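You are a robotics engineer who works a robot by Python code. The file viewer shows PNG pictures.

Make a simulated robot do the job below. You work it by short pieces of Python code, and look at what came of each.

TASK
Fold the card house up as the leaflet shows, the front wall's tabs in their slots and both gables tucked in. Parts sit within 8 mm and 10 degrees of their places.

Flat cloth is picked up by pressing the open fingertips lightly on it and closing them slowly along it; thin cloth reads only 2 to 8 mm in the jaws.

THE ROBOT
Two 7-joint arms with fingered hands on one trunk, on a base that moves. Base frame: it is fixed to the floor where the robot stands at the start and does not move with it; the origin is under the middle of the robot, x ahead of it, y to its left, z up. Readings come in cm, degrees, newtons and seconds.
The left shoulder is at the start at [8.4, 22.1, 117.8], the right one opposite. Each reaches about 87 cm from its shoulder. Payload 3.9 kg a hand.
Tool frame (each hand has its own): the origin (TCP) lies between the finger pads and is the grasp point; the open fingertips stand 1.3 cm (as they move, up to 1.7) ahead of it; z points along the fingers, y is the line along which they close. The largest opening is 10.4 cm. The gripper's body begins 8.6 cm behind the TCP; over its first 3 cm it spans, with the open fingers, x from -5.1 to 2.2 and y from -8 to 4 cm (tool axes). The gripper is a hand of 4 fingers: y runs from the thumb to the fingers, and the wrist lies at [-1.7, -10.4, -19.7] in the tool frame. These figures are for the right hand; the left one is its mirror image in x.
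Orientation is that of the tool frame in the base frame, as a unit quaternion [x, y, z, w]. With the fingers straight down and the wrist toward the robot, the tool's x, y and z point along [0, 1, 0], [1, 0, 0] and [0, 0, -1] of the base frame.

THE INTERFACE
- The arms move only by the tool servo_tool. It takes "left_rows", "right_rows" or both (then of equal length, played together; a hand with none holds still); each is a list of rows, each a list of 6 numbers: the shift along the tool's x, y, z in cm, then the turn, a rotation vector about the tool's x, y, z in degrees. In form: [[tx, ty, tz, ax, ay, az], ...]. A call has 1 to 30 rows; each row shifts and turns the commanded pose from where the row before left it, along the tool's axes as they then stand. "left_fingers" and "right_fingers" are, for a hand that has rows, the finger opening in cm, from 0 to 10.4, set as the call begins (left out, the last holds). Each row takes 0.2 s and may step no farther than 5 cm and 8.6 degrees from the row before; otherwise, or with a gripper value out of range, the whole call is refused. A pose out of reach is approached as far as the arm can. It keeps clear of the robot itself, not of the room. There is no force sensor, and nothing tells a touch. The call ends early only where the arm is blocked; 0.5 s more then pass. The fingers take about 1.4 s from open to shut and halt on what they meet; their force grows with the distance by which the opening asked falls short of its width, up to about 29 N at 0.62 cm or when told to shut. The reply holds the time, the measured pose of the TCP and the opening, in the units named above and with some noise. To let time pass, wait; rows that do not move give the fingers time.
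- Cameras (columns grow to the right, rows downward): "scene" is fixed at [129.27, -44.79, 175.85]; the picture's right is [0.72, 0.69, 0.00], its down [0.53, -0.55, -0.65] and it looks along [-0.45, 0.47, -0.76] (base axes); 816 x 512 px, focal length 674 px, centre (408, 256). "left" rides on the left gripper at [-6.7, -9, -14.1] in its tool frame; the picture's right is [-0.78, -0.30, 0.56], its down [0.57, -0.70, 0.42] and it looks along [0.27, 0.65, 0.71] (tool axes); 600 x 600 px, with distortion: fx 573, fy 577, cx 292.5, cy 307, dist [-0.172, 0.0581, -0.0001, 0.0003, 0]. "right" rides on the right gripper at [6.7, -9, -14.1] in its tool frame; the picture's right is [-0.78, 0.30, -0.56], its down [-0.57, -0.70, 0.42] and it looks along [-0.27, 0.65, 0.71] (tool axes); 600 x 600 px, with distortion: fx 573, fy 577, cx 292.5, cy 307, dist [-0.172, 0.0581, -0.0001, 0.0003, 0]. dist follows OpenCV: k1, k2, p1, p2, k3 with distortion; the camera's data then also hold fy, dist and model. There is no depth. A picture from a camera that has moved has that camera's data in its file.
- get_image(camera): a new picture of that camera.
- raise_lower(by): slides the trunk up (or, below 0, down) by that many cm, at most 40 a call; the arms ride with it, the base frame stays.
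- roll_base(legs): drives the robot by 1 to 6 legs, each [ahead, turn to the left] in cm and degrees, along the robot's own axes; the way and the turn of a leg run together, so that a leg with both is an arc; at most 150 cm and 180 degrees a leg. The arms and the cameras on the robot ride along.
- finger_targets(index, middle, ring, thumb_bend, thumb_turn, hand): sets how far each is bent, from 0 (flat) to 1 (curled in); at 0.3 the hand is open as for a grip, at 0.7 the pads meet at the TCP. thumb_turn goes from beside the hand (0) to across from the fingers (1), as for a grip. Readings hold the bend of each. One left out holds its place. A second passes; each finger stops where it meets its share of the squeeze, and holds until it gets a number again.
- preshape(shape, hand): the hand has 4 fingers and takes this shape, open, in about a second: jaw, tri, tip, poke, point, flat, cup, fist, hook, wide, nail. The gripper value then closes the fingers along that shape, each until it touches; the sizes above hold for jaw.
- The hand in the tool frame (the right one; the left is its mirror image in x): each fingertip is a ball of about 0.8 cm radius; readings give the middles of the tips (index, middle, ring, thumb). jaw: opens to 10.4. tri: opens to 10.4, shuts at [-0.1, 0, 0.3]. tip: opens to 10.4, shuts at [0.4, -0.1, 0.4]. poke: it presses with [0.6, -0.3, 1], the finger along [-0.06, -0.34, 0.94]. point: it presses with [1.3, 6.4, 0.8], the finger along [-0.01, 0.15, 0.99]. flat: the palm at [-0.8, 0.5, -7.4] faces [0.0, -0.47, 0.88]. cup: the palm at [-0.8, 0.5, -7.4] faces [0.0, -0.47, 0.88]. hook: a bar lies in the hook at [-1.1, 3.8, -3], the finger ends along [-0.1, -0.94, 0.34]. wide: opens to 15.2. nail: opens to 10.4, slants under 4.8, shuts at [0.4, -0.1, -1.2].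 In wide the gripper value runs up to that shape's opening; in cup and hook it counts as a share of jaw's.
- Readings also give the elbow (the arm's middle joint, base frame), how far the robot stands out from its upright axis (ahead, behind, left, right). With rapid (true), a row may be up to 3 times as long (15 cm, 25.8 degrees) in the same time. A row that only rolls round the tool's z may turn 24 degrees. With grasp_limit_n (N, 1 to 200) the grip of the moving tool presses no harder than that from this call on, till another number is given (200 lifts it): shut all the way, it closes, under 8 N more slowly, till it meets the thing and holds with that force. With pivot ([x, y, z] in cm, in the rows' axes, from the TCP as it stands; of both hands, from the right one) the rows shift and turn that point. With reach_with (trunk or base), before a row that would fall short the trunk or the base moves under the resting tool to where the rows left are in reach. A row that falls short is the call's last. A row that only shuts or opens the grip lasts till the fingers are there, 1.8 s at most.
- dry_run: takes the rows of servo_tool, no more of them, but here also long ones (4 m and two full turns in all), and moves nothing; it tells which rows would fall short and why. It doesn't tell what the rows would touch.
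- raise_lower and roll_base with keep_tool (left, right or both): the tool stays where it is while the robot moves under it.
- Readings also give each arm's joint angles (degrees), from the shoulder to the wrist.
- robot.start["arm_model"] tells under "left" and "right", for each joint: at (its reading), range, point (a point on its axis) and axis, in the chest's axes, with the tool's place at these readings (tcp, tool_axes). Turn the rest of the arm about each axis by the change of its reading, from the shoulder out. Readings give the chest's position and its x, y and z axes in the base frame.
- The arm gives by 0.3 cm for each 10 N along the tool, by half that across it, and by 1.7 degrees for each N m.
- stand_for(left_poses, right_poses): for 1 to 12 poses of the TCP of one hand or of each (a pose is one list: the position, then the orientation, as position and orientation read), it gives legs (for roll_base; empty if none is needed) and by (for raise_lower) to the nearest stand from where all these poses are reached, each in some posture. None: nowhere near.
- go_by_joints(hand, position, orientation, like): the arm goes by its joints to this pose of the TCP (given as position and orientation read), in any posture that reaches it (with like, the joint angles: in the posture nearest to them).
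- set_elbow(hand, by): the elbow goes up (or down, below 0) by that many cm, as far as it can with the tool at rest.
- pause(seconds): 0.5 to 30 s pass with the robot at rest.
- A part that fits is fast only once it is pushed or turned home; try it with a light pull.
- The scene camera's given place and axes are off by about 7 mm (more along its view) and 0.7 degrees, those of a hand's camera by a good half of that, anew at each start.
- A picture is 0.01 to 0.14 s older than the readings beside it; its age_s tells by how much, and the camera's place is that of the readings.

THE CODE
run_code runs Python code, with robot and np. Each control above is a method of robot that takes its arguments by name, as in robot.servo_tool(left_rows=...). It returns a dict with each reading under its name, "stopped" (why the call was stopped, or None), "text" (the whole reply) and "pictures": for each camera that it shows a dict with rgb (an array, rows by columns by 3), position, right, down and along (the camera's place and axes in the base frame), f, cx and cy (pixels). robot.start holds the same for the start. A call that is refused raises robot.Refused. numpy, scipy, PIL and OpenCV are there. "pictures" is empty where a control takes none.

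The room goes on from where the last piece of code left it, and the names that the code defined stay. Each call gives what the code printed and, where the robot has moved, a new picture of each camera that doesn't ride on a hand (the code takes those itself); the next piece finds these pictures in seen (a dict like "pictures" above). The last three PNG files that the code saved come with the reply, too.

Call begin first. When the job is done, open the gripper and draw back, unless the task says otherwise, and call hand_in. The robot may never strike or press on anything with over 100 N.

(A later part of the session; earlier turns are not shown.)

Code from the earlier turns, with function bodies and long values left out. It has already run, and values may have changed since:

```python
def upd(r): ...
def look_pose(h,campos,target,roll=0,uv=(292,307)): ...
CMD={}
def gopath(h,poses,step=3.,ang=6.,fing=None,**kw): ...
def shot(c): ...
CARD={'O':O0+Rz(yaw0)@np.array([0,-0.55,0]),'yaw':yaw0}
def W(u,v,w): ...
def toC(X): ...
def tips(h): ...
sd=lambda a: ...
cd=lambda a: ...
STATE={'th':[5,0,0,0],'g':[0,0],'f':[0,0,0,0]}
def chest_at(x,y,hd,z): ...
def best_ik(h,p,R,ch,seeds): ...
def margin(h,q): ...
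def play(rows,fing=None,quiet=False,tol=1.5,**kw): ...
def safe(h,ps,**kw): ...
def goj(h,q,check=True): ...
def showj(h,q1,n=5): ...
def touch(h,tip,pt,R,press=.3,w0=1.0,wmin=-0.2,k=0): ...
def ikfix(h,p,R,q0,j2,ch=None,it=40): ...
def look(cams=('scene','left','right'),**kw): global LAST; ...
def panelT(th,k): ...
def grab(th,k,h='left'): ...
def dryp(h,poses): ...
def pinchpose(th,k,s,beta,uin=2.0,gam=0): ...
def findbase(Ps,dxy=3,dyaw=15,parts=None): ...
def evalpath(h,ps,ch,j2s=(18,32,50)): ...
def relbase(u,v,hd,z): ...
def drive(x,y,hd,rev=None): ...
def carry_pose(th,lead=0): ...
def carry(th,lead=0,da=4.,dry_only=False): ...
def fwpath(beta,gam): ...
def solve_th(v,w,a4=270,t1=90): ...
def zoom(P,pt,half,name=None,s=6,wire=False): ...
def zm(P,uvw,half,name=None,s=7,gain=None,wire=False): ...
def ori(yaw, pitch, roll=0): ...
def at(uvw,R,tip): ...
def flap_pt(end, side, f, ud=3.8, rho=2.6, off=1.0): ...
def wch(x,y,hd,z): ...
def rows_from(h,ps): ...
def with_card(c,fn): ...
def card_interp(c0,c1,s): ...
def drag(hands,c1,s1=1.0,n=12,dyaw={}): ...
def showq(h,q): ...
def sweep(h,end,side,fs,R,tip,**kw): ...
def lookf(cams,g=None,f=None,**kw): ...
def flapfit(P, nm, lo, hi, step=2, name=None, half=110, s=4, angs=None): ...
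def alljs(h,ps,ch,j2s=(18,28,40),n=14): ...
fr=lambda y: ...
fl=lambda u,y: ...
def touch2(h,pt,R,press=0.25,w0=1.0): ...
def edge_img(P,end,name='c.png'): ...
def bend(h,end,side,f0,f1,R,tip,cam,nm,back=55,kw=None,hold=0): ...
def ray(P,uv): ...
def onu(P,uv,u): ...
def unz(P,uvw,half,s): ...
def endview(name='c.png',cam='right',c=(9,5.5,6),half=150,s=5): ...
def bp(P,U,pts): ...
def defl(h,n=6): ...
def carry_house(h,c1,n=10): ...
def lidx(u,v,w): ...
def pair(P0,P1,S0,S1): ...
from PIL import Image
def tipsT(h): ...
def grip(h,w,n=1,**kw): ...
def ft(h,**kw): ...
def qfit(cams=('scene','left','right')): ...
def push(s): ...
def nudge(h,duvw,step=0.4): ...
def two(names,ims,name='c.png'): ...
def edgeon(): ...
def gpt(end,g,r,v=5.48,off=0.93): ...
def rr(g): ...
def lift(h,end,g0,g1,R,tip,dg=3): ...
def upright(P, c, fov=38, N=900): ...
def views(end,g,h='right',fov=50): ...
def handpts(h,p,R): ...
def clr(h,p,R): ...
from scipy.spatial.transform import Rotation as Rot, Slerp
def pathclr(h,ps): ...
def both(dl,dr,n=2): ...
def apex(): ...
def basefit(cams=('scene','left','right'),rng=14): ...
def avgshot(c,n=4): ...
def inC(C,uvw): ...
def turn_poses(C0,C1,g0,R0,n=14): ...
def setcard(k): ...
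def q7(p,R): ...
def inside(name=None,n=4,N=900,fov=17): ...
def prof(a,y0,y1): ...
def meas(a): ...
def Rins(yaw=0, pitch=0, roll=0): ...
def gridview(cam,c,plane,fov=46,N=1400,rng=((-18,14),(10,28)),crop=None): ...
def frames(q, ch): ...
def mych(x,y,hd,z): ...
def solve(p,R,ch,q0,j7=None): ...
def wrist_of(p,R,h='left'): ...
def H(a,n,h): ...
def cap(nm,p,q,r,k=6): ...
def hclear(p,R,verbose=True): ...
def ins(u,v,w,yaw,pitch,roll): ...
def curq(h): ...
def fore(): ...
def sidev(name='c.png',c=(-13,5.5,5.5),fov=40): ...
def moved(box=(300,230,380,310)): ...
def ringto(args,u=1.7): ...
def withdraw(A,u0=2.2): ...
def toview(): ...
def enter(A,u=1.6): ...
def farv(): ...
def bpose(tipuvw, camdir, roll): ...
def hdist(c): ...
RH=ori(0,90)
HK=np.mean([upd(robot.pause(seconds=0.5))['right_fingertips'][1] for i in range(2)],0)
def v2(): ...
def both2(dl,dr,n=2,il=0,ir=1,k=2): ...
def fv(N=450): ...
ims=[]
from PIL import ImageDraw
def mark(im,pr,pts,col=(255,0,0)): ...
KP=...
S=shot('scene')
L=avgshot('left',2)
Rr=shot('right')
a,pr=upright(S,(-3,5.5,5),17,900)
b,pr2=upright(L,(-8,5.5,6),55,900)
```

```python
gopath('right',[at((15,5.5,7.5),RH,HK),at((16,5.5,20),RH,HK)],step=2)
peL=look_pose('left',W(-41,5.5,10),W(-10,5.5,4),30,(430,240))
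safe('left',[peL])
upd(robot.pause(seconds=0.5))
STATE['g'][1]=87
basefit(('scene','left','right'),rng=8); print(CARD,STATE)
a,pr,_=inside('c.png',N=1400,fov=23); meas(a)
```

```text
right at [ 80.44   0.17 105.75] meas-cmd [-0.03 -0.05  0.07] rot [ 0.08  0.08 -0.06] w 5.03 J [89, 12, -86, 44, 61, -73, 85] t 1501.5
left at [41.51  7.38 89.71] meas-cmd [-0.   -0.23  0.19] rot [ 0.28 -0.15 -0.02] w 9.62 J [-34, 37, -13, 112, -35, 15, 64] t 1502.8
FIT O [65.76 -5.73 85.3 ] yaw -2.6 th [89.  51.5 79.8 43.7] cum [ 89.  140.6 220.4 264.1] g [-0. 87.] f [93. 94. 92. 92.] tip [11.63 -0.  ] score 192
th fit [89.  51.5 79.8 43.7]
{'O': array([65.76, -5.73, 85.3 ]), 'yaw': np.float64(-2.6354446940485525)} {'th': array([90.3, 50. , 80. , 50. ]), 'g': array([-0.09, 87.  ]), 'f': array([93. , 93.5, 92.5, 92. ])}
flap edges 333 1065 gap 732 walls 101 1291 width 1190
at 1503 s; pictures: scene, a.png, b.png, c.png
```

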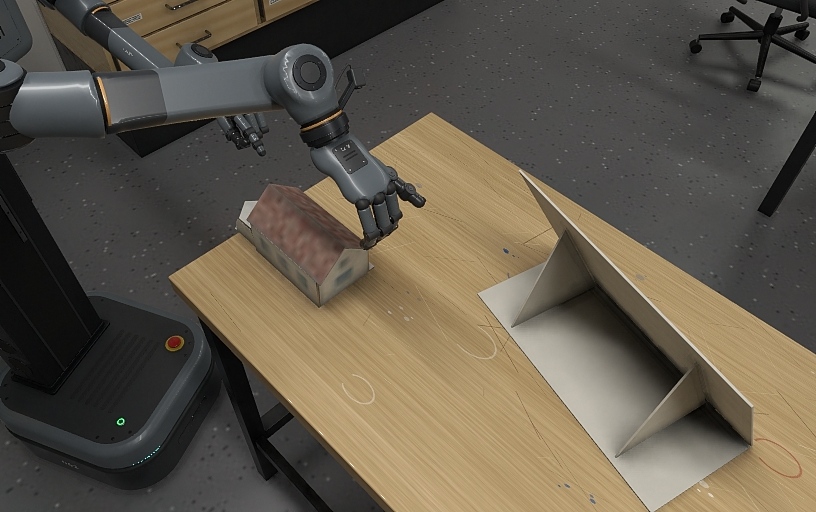

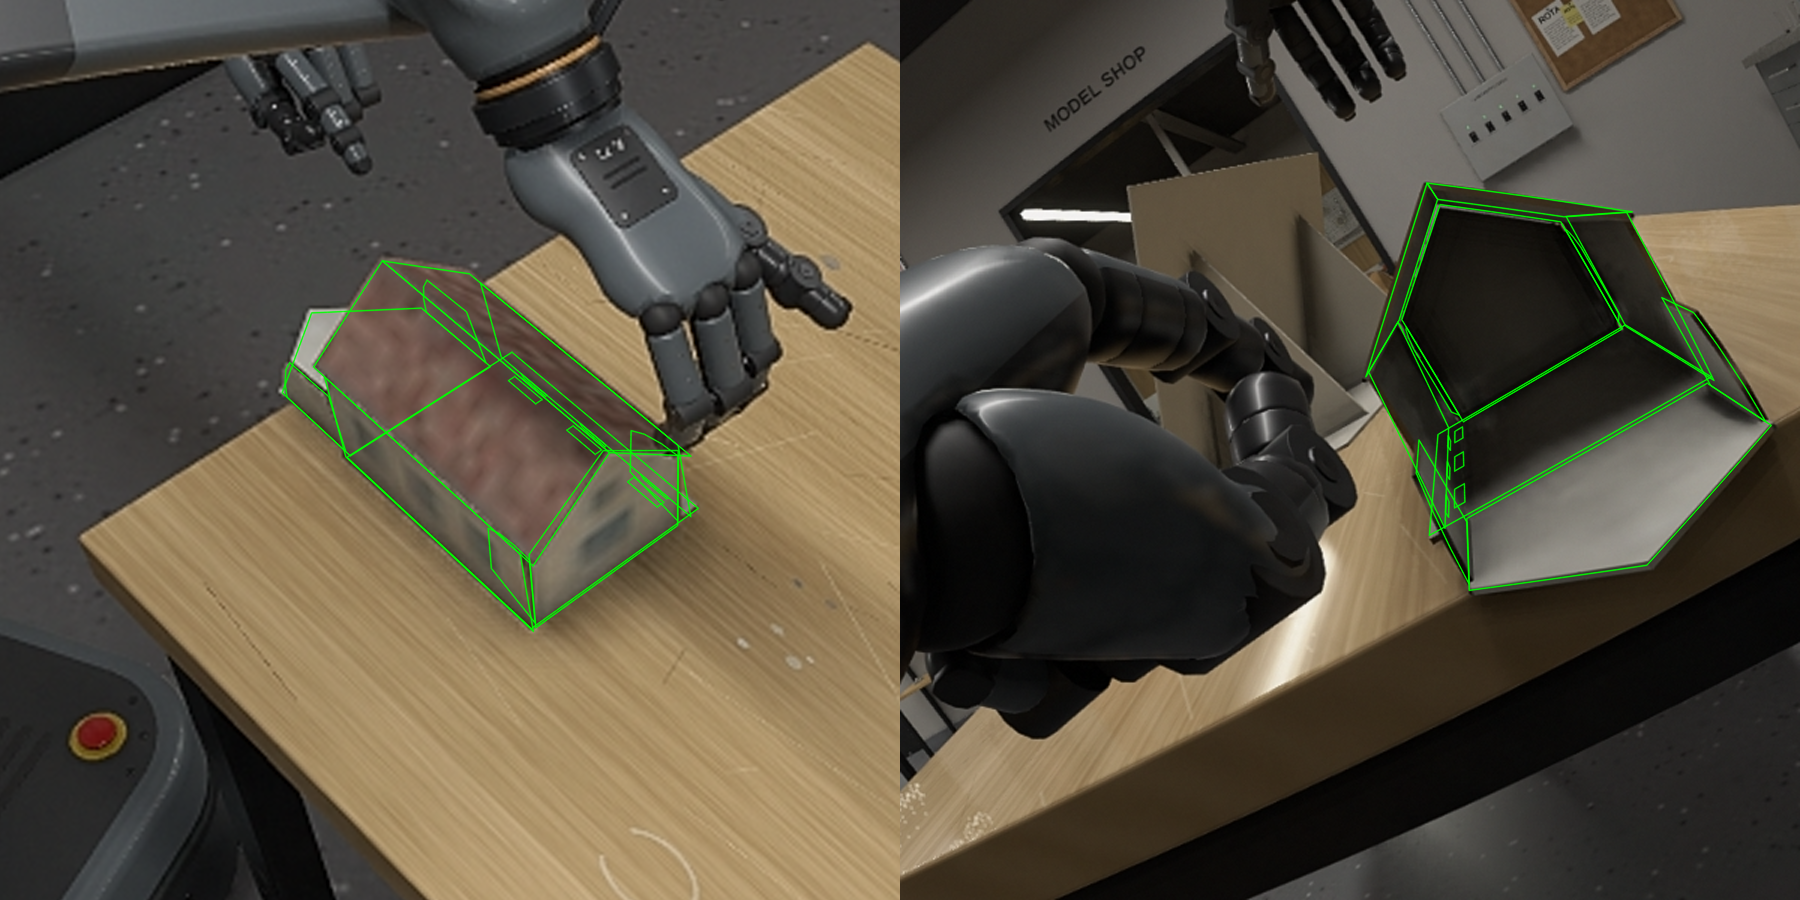

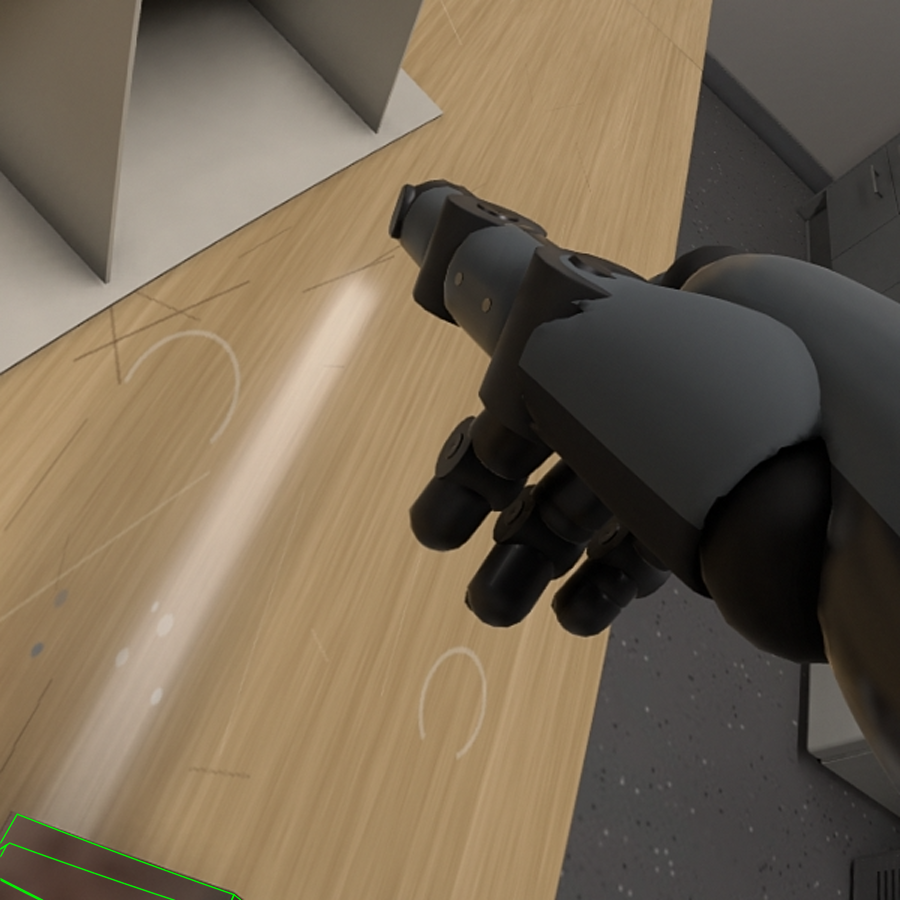

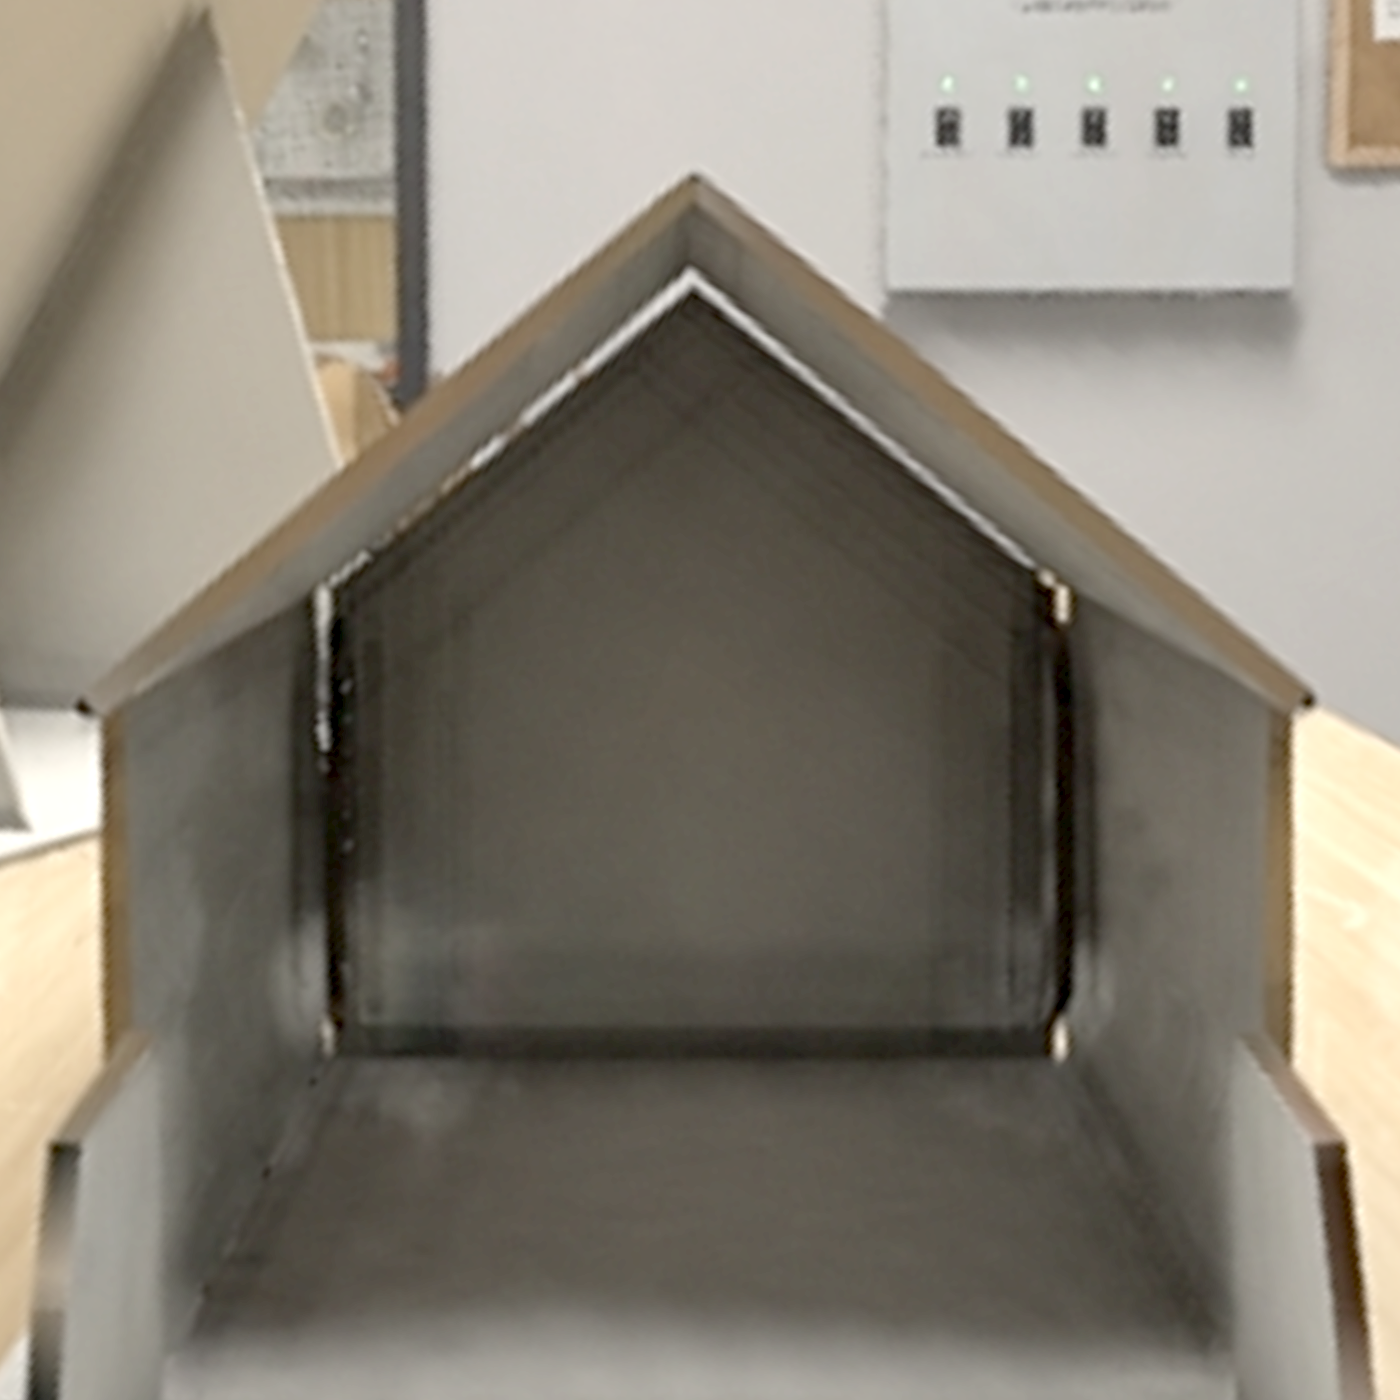

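```python
cands=[]
for cam in [(9,-24,16),(9,-20,22),(12,-22,20)]:
  for roll in [-60,-30,0,30,60,90]:
    for uv in [(150,380),(170,200)]:
        p,R=look_pose('right',W(*cam),W(8.6,0,4),roll,uv)
        c=clr('right',p,R)
        if c<3.5: continue
        ang=np.degrees(Rot.from_matrix(R@CMD['right'][1].T).magnitude())
        cands.append((ang,cam,roll,uv,c,p,R))
cands.sort(key=lambda t:t[0])
for ang,cam,roll,uv,c,p,R in cands[:8]:
    ps=[(p+np.array([0,0,8.]),R),(p,R)]
    print(round(ang),cam,roll,uv,round(c,1),round(pathclr('right',ps),1),np.round(toC(p),1),dryp('right',ps)[:150].replace('\n',' '))
```

```text
62 (9, -20, 22) 30 (170, 200) 4.8 4.8 [  8.7 -12.8   5.5] every row is in reach right fingertips at the last pose, as now bent (base frame): [[75.1, -16.4, 90.6], [75.3, -18.2, 89.4], [76.8, -19.0, 88.0], [77
63 (9, -20, 22) 60 (150, 380) 4.9 4.9 [ 9.8 -9.9  7.1] every row is in reach right fingertips at the last pose, as now bent (base frame): [[77.3, -14.3, 92.3], [76.5, -15.7, 90.9], [77.2, -16.8, 89.0], [81
64 (9, -20, 22) 30 (150, 380) 7.6 7.6 [11.8 -9.1  7.9] every row is in reach right fingertips at the last pose, as now bent (base frame): [[78.6, -13.0, 93.8], [78.9, -14.5, 92.3], [80.5, -15.2, 90.9], [80
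70 (9, -20, 22) 0 (170, 200) 6.8 6.8 [ 12.4 -12.1   6.1] every row is in reach right fingertips at the last pose, as now bent (base frame): [[77.9, -15.6, 91.5], [79.1, -17.1, 90.7], [81.3, -17.3, 90.0], [77
71 (12, -22, 20) 60 (150, 380) 3.8 3.8 [ 11.2 -10.3   6.3] every row is in reach right fingertips at the last pose, as now bent (base frame): [[78.5, -14.6, 91.7], [77.8, -15.9, 90.2], [78.6, -16.7, 88.2], [82
71 (12, -22, 20) 30 (170, 200) 3.7 3.7 [ 10.4 -13.2   4.4] every row is in reach right fingertips at the last pose, as now bent (base frame): [[76.4, -16.6, 89.8], [76.9, -18.2, 88.4], [78.5, -18.7, 86.9], [78
74 (12, -22, 20) 30 (150, 380) 7.1 7.1 [13.1 -9.4  7.2] every row is in reach right fingertips at the last pose, as now bent (base frame): [[79.6, -13.2, 93.3], [80.0, -14.4, 91.6], [81.8, -14.8, 90.2], [81
74 (9, -20, 22) 90 (150, 380) 3.5 3.5 [ 7.5 -9.9  7.1] every row is in reach right fingertips at the last pose, as now bent (base frame): [[75.2, -15.1, 91.4], [73.5, -15.9, 90.5], [73.0, -17.1, 88.6], [80
at 1503 s; pictures: scene
```

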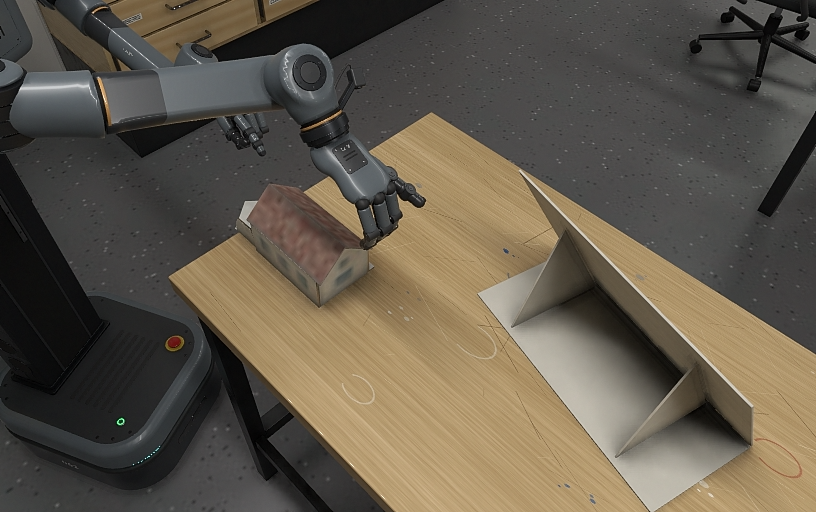

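```python
pSV=look_pose('right',W(10.5,-20,21),W(8.6,0,4),30,(150,380))
print(clr('right',*pSV))
safe('right',[(pSV[0]+np.array([0,0,9.]),pSV[1]),pSV])
upd(robot.pause(seconds=0.5))
def sideview(h,end,name='c.png',fov=24,N=1100,gs=(85,90)):
    s=1 if end=='F' else -1
    P=avgshot(h,4)
    a,pr=upright(P,(s*8.6,1.5,5.5),fov,N); a=np.clip(255*(a/255.)**0.7,0,255).astype(np.uint8)
    Image.fromarray(a).save(name)
    return a,pr,P
a,pr,P=sideview('right','F')
for nm,p in [('wall end bottom',(8.65,0,0)),('wall end top',(8.65,0,6.9)),('eave',(9.7,0,6.95)),('apex',(9.7,5.5,11.6))]: print(nm,np.round(pr(p)))
for g in (84,86,88,90,92): print(g,np.round(pr((8.63+6.8*cd(g),0.2,6.8*sd(g)-0.1))),np.round(pr((8.63+11.25*cd(g),5.5,11.25*sd(g)-0.1))))
Image.fromarray(P['rgb']).save('b.png')
```

```text
7.260081867275858
right at [ 77.82 -14.85  92.84] meas-cmd [-0.01 -0.02  0.3 ] rot [-0.01 -0.11 -0.07] w 5.03 J [48, 41, -46, 60, 120, -46, -11] t 1507.4
wall end bottom [ 543. 1029.]
wall end top [542. 524.]
eave [652. 525.]
apex [ 691. -161.]
84 [615. 535.] [ 700. -113.]
86 [591. 533.] [ 662. -117.]
88 [566. 530.] [ 624. -120.]
90 [542. 529.] [ 586. -122.]
92 [517. 528.] [ 548. -123.]
at 1508 s; pictures: scene, c.png, b.png
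```

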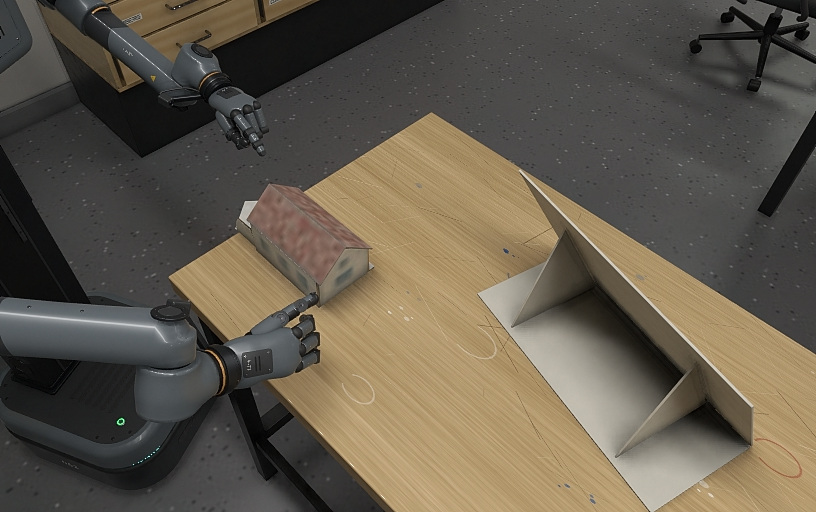

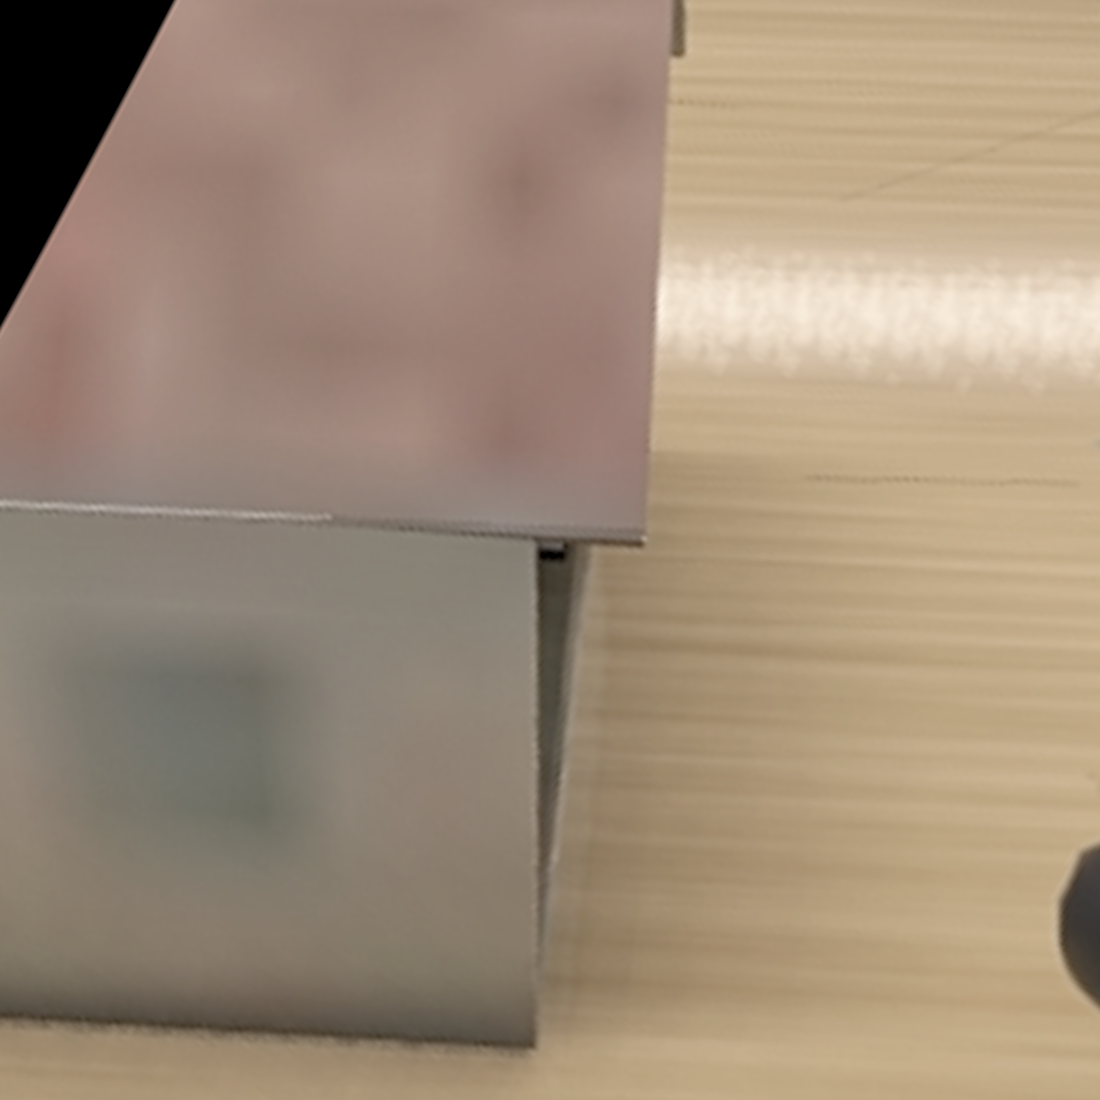

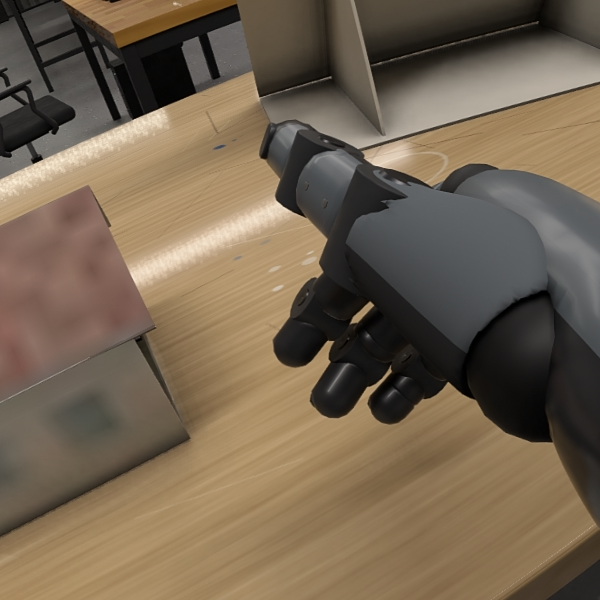

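```python
STATE['g'][1]=85.7
r=robot.preshape(shape='jaw',hand='left'); upd(r)
r=grip('left',0,n=1); r=upd(robot.pause(seconds=1)); print(r['left_fingertips'],r['left_bend'])
TB=np.mean(tips('left')[:2],0); RB=ori(0,50); print(TB)
safe('left',[at((-18,5.5,12),RB,TB),at((-12,5.5,10.8),RB,TB)])
# right
safe('right',[(pSV[0]+np.array([0,0,12.]),pSV[1]),at((16,5.5,20),RH,HK)])
r=robot.preshape(shape='hook',hand='right'); upd(r); upd(robot.pause(seconds=0.5))
ft('right',index=0.3,ring=0.3)
upd(robot.pause(seconds=0.5))
HK=np.mean([upd(robot.pause(seconds=0.5))['right_fingertips'][1] for i in range(2)],0); print(HK,tips('right'))
L=shot('left');Rr=shot('right')
Image.fromarray(np.hstack([L['rgb'],Rr['rgb']])).save('b.png')
a,_=upright(shot('scene'),(2,5.5,12),22,900); Image.fromarray(a).save('c.png')
```

```text
[[-0.66, 0.25, 0.44], [1.11, 0.34, 0.4], [3.07, 0.53, 0.1], [0.26, -0.2, 0.14]] [0.71, 0.71, 0.71, 0.74, 1.0]
[0.23 0.3  0.42]
left at [53.55 -0.02 96.52] meas-cmd [ 0.03 -0.13  0.29] rot [ 0.06  0.13 -0.36] w 0.0 J [-8, 45, -34, 118, -36, -16, 69] t 1516.1
right at [ 80.27   0.38 105.71] meas-cmd [0.04 0.15 0.03] rot [0.25 0.07 0.02] w 5.03 J [90, 13, -88, 46, 62, -72, 86] t 1520.5
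[0.5, 0.53, 0.34, 0.36, 0.13] [[17.51, 7.69, 20.12], [17.81, 5.59, 21.47], [19.59, 3.28, 20.53], [19.0, 11.65, 24.48]]
[-1.04  3.7  -1.02] [[ 1.18  5.72  0.4 ]
 [-1.04  3.7  -1.02]
 [-3.47  6.    0.02]
 [ 5.04  4.83 -4.02]]
at 1526 s; pictures: scene, b.png, c.png
```

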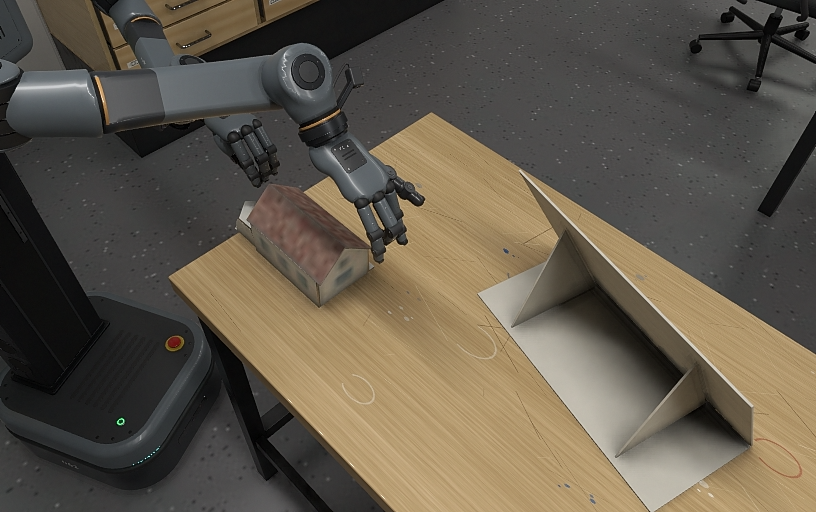

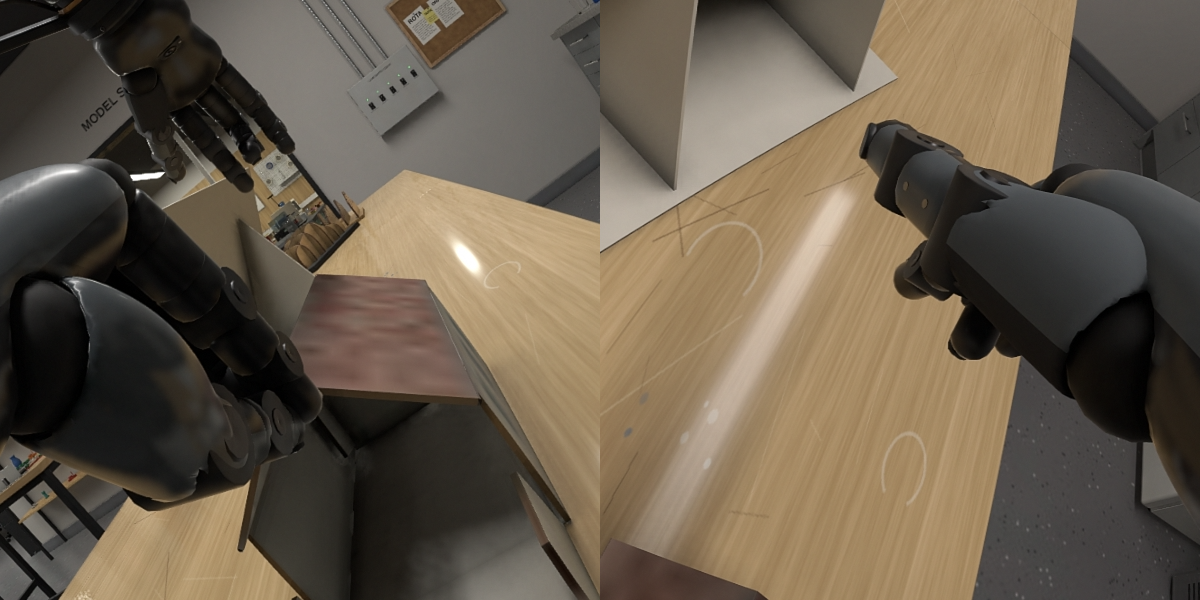

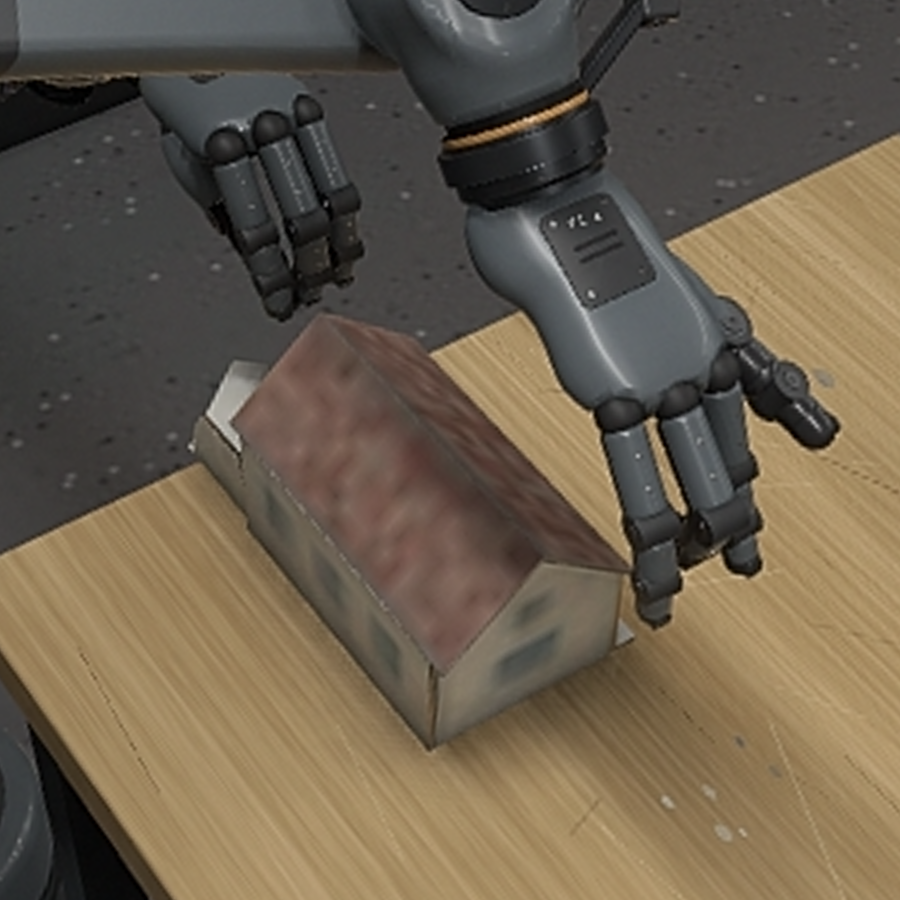

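```python
TB=np.mean([np.mean(upd(robot.pause(seconds=0.5))['left_fingertips'][:2],0) for i in range(2)],0); print(TB,tips('left'))
gopath('left',[at((-10.75,5.5,10.85),RB,TB)],step=0.4)
safe('right',[at((14,5.5,9.1),RH,HK)],step=2)
gopath('right',[at((10.6,5.5,9.1),RH,HK)],step=0.6)
both2((0,0,0),(0,0,0))
def v3():
    L=avgshot('left',2); Rr=shot('right'); S=avgshot('scene',2)
    a,_=upright(S,(0,5.5,8),17,900)
    b,_=upright(L,(-9.7,5.5,9),34,450); b=np.clip(255*(b/255.*1.3)**0.6,0,255).astype(np.uint8)
    c,_=upright(Rr,(9.5,7,9.5),28,450); c=np.clip(255*(c/255.)**0.6,0,255).astype(np.uint8)
    Image.fromarray(np.hstack([a,np.vstack([b,c])])).save('c.png')
v3()
S0=avgshot('scene',3)['rgb'].astype(float)
```

```text
[0.23 0.3  0.42] [[-0.66  0.25  0.44]
 [ 1.11  0.34  0.4 ]
 [ 3.07  0.53  0.1 ]
 [ 0.26 -0.2   0.14]]
left at [54.88 -0.09 96.53] meas-cmd [ 0.11 -0.15  0.25] rot [ 0.13  0.05 -0.33] w 0.0 J [-6, 45, -36, 117, -35, -17, 69] t 1528.1
right at [76.36  0.41 93.41] meas-cmd [-0.    0.05  0.03] rot [ 0.16 -0.    0.11] w 4.44 J [80, 8, -95, 47, 55, -66, 98] t 1529.9
right at [73.1   0.58 93.64] meas-cmd [0.14 0.06 0.26] rot [ 0.16 -0.    0.11] w 4.44 J [80, 12, -94, 58, 52, -70, 104] t 1531.5
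L [-10.68   4.47  11.06] R [10.76  5.55  9.35] span 21.44 dL [ 0.1  -0.14  0.26] dR [0.16 0.05 0.26] tipsT [-0.66  0.25  0.44 -1.04  3.7  -1.02]
at 1533 s; pictures: scene, c.png
```

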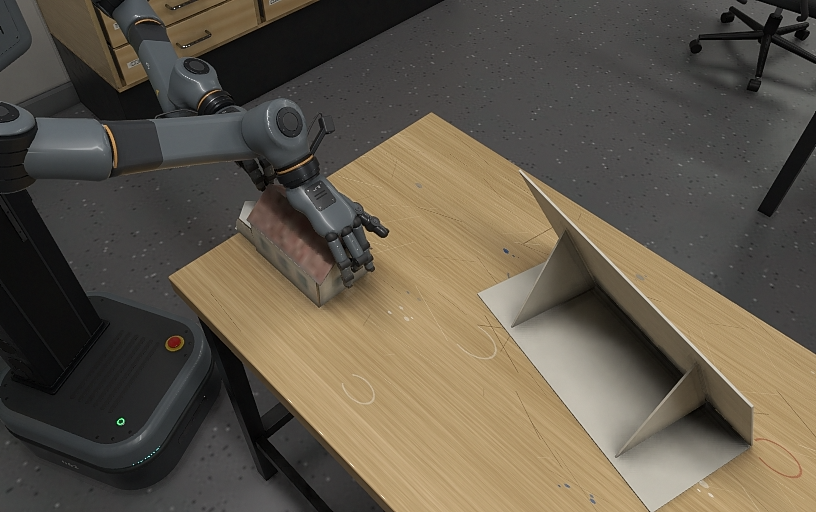

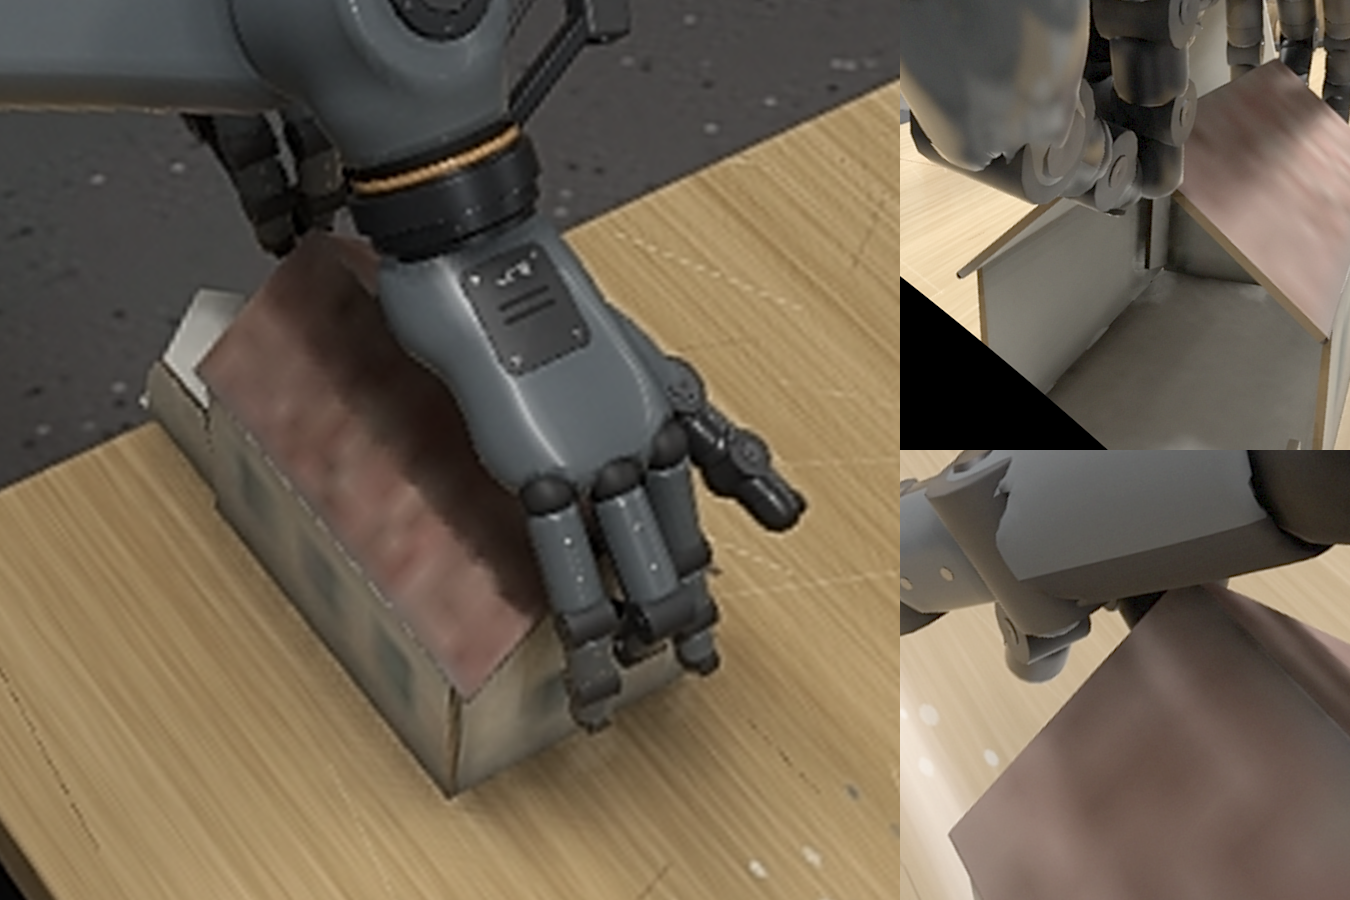

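```python
def v4(N=300):
    L=avgshot('left',2); S=avgshot('scene',3)
    a,_=upright(S,(8.9,0,4),4,N); a=np.clip(255*(a/255.*1.2)**0.8,0,255).astype(np.uint8)
    b,_=upright(L,(5.5,10,3),9,N); b=np.clip(255*(b/255.*1.8)**0.6,0,255).astype(np.uint8)
    c,_=upright(L,(-9.7,3,8),22,N); c=np.clip(255*(c/255.*1.3)**0.6,0,255).astype(np.uint8)
    return np.vstack([a,b,c])
ims=[]
both2((0.15,0.12,-0.2),(-0.3,0,-0.1)); ims.append(v4())
for i in range(4):
    both2((0,0,0),(-0.15,0,0)); ims.append(v4())
Image.fromarray(np.hstack(ims)).save('c.png')
```

```text
L [-10.74   4.54  10.74] R [10.25  5.46  9.09] span 20.99 dL [-0.11 -0.2   0.14] dR [-0.05 -0.04  0.09] tipsT [-0.66  0.25  0.44 -1.04  3.7  -1.02]
L [-10.74   4.54  10.74] R [10.14  5.52  9.25] span 20.87 dL [-0.11 -0.2   0.14] dR [-0.02  0.02  0.25] tipsT [-0.66  0.25  0.44 -1.04  3.7  -1.02]
L [-10.73   4.53  10.74] R [9.98 5.65 9.22] span 20.70 dL [-0.1  -0.2   0.14] dR [-0.03  0.15  0.22] tipsT [-0.66  0.25  0.44 -1.04  3.7  -1.02]
L [-10.73   4.54  10.74] R [9.88 5.38 9.07] span 20.61 dL [-0.11 -0.2   0.14] dR [ 0.02 -0.01  0.08] tipsT [-0.66  0.25  0.44 -1.16  3.71 -1.01]
L [-10.75   4.53  10.74] R [9.68 5.59 8.97] span 20.43 dL [-0.12 -0.21  0.14] dR [-0.1   0.14 -0.01] tipsT [-0.66  0.25  0.44 -1.09  3.78 -1.  ]
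at 1542 s; pictures: scene, c.png
```

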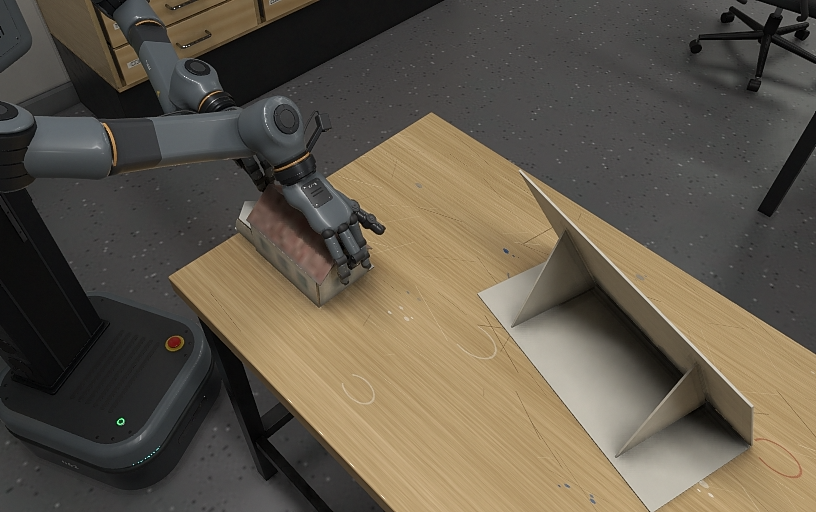

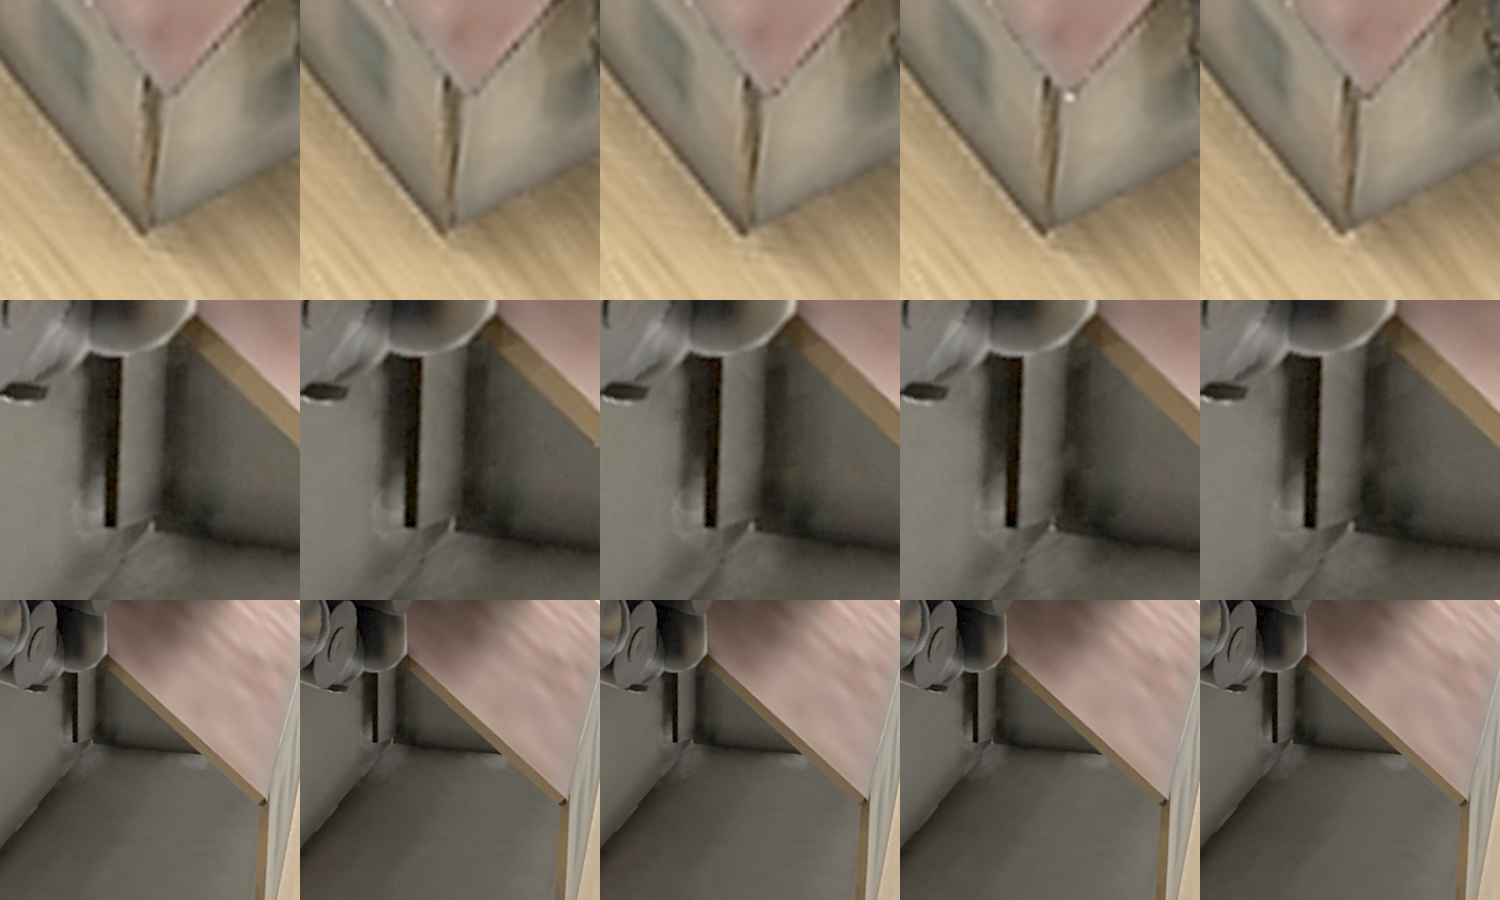

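```python
ims=[ims[0]]
for i in range(4):
    both2((0,0,0),(-0.12,0,0)); ims.append(v4())
Image.fromarray(np.hstack(ims)).save('c.png')
```

```text
L [-10.77   4.53  10.75] R [9.92 5.65 9.06] span 20.69 dL [-0.14 -0.21  0.15] dR [0.16 0.12 0.12] tipsT [-0.66  0.25  0.44 -1.01  3.88 -0.96]
L [-10.77   4.54  10.75] R [9.86 5.55 8.99] span 20.62 dL [-0.14 -0.2   0.15] dR [0.21 0.02 0.05] tipsT [-0.66  0.25  0.44 -1.01  3.88 -0.96]
L [-10.77   4.53  10.75] R [9.62 5.72 9.22] span 20.38 dL [-0.14 -0.21  0.15] dR [0.1  0.19 0.27] tipsT [-0.66  0.25  0.44 -1.01  3.88 -0.96]
L [-10.78   4.53  10.76] R [9.65 5.47 9.08] span 20.43 dL [-0.15 -0.21  0.16] dR [0.16 0.09 0.14] tipsT [-0.66  0.25  0.44 -1.16  3.97 -0.96]
at 1548 s; pictures: scene, c.png
```

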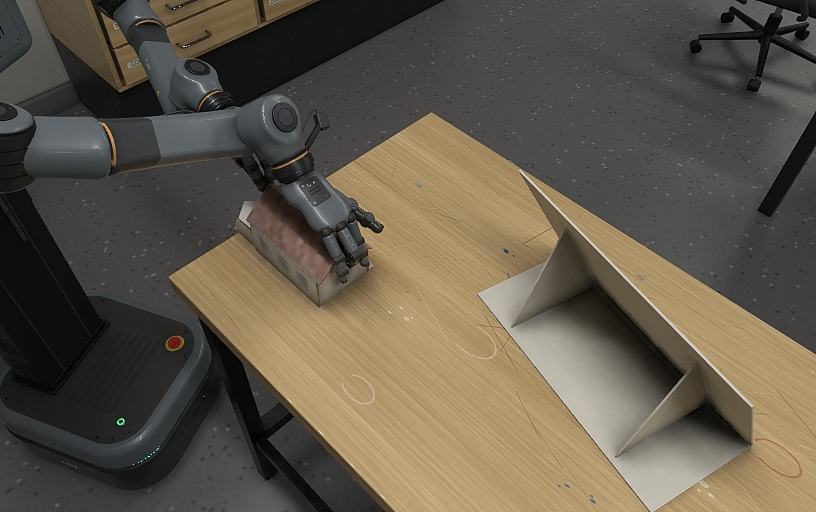

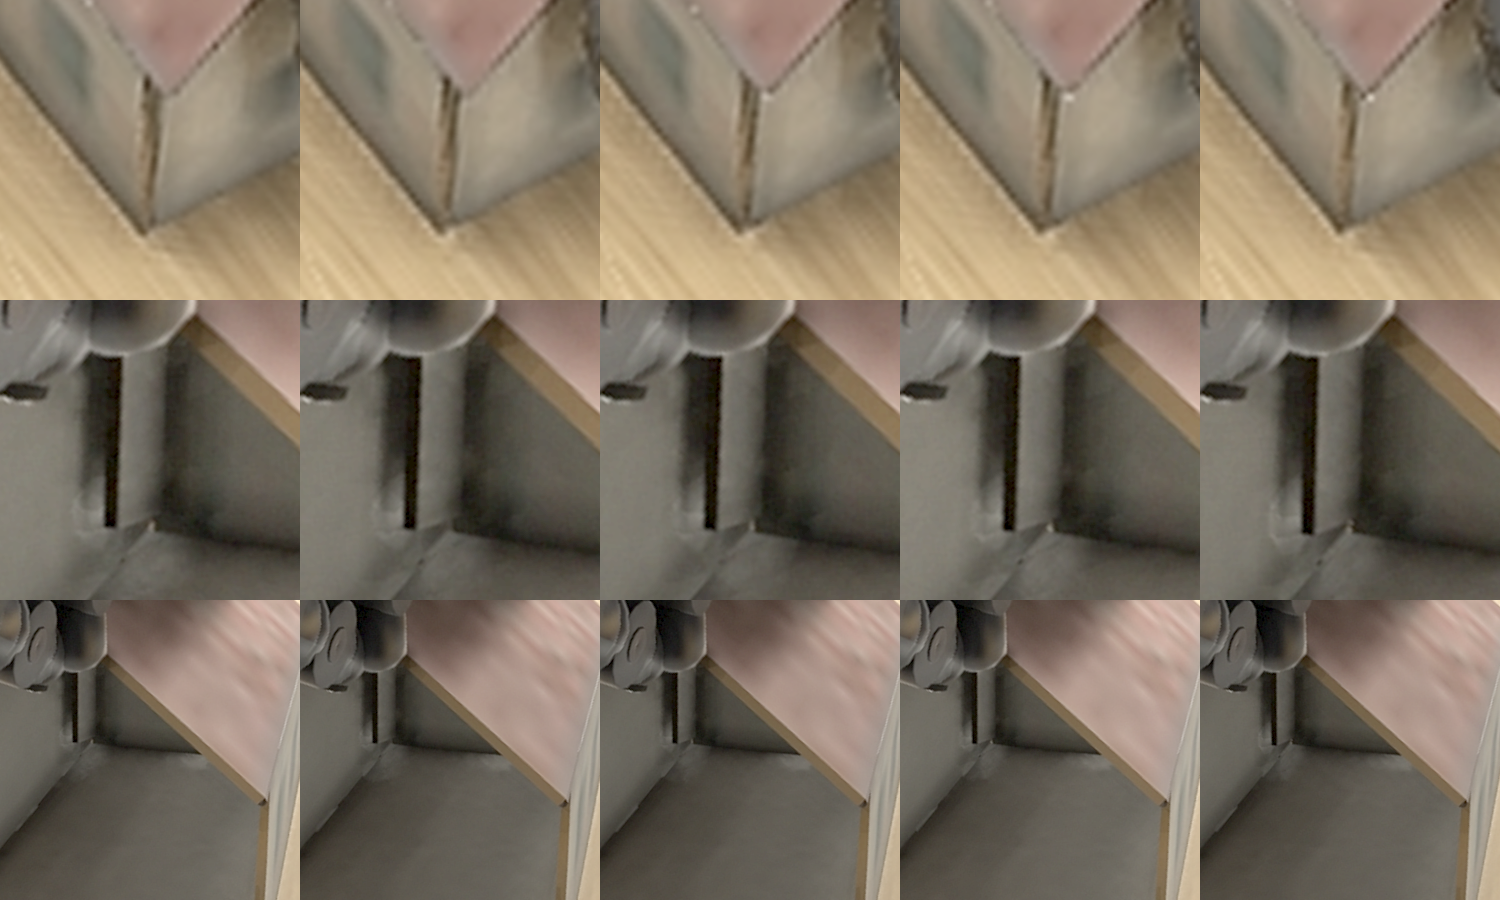

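```python
ims=[ims[0]]
for i in range(4):
    both2((0,0,0),(-0.08,0,0)); ims.append(v4())
Image.fromarray(np.hstack(ims)).save('c.png')
```

```text
L [-10.79   4.54  10.76] R [9.59 5.34 9.07] span 20.37 dL [-0.16 -0.2   0.16] dR [ 0.18 -0.04  0.13] tipsT [-0.66  0.25  0.44 -1.16  3.97 -0.96]
L [-10.79   4.54  10.76] R [9.51 5.57 8.98] span 20.30 dL [-0.16 -0.2   0.16] dR [0.18 0.19 0.04] tipsT [-0.66  0.25  0.44 -1.16  3.97 -0.96]
L [-10.7    4.7   10.83] R [9.47 5.53 8.99] span 20.16 dL [-0.07 -0.03  0.23] dR [0.22 0.14 0.05] tipsT [-0.66  0.25  0.44 -1.16  3.97 -0.96]
L [-10.7    4.7   10.83] R [9.26 5.49 9.05] span 19.95 dL [-0.07 -0.03  0.23] dR [0.09 0.1  0.11] tipsT [-0.66  0.25  0.44 -1.16  3.97 -0.96]
at 1555 s; pictures: scene, c.png
```

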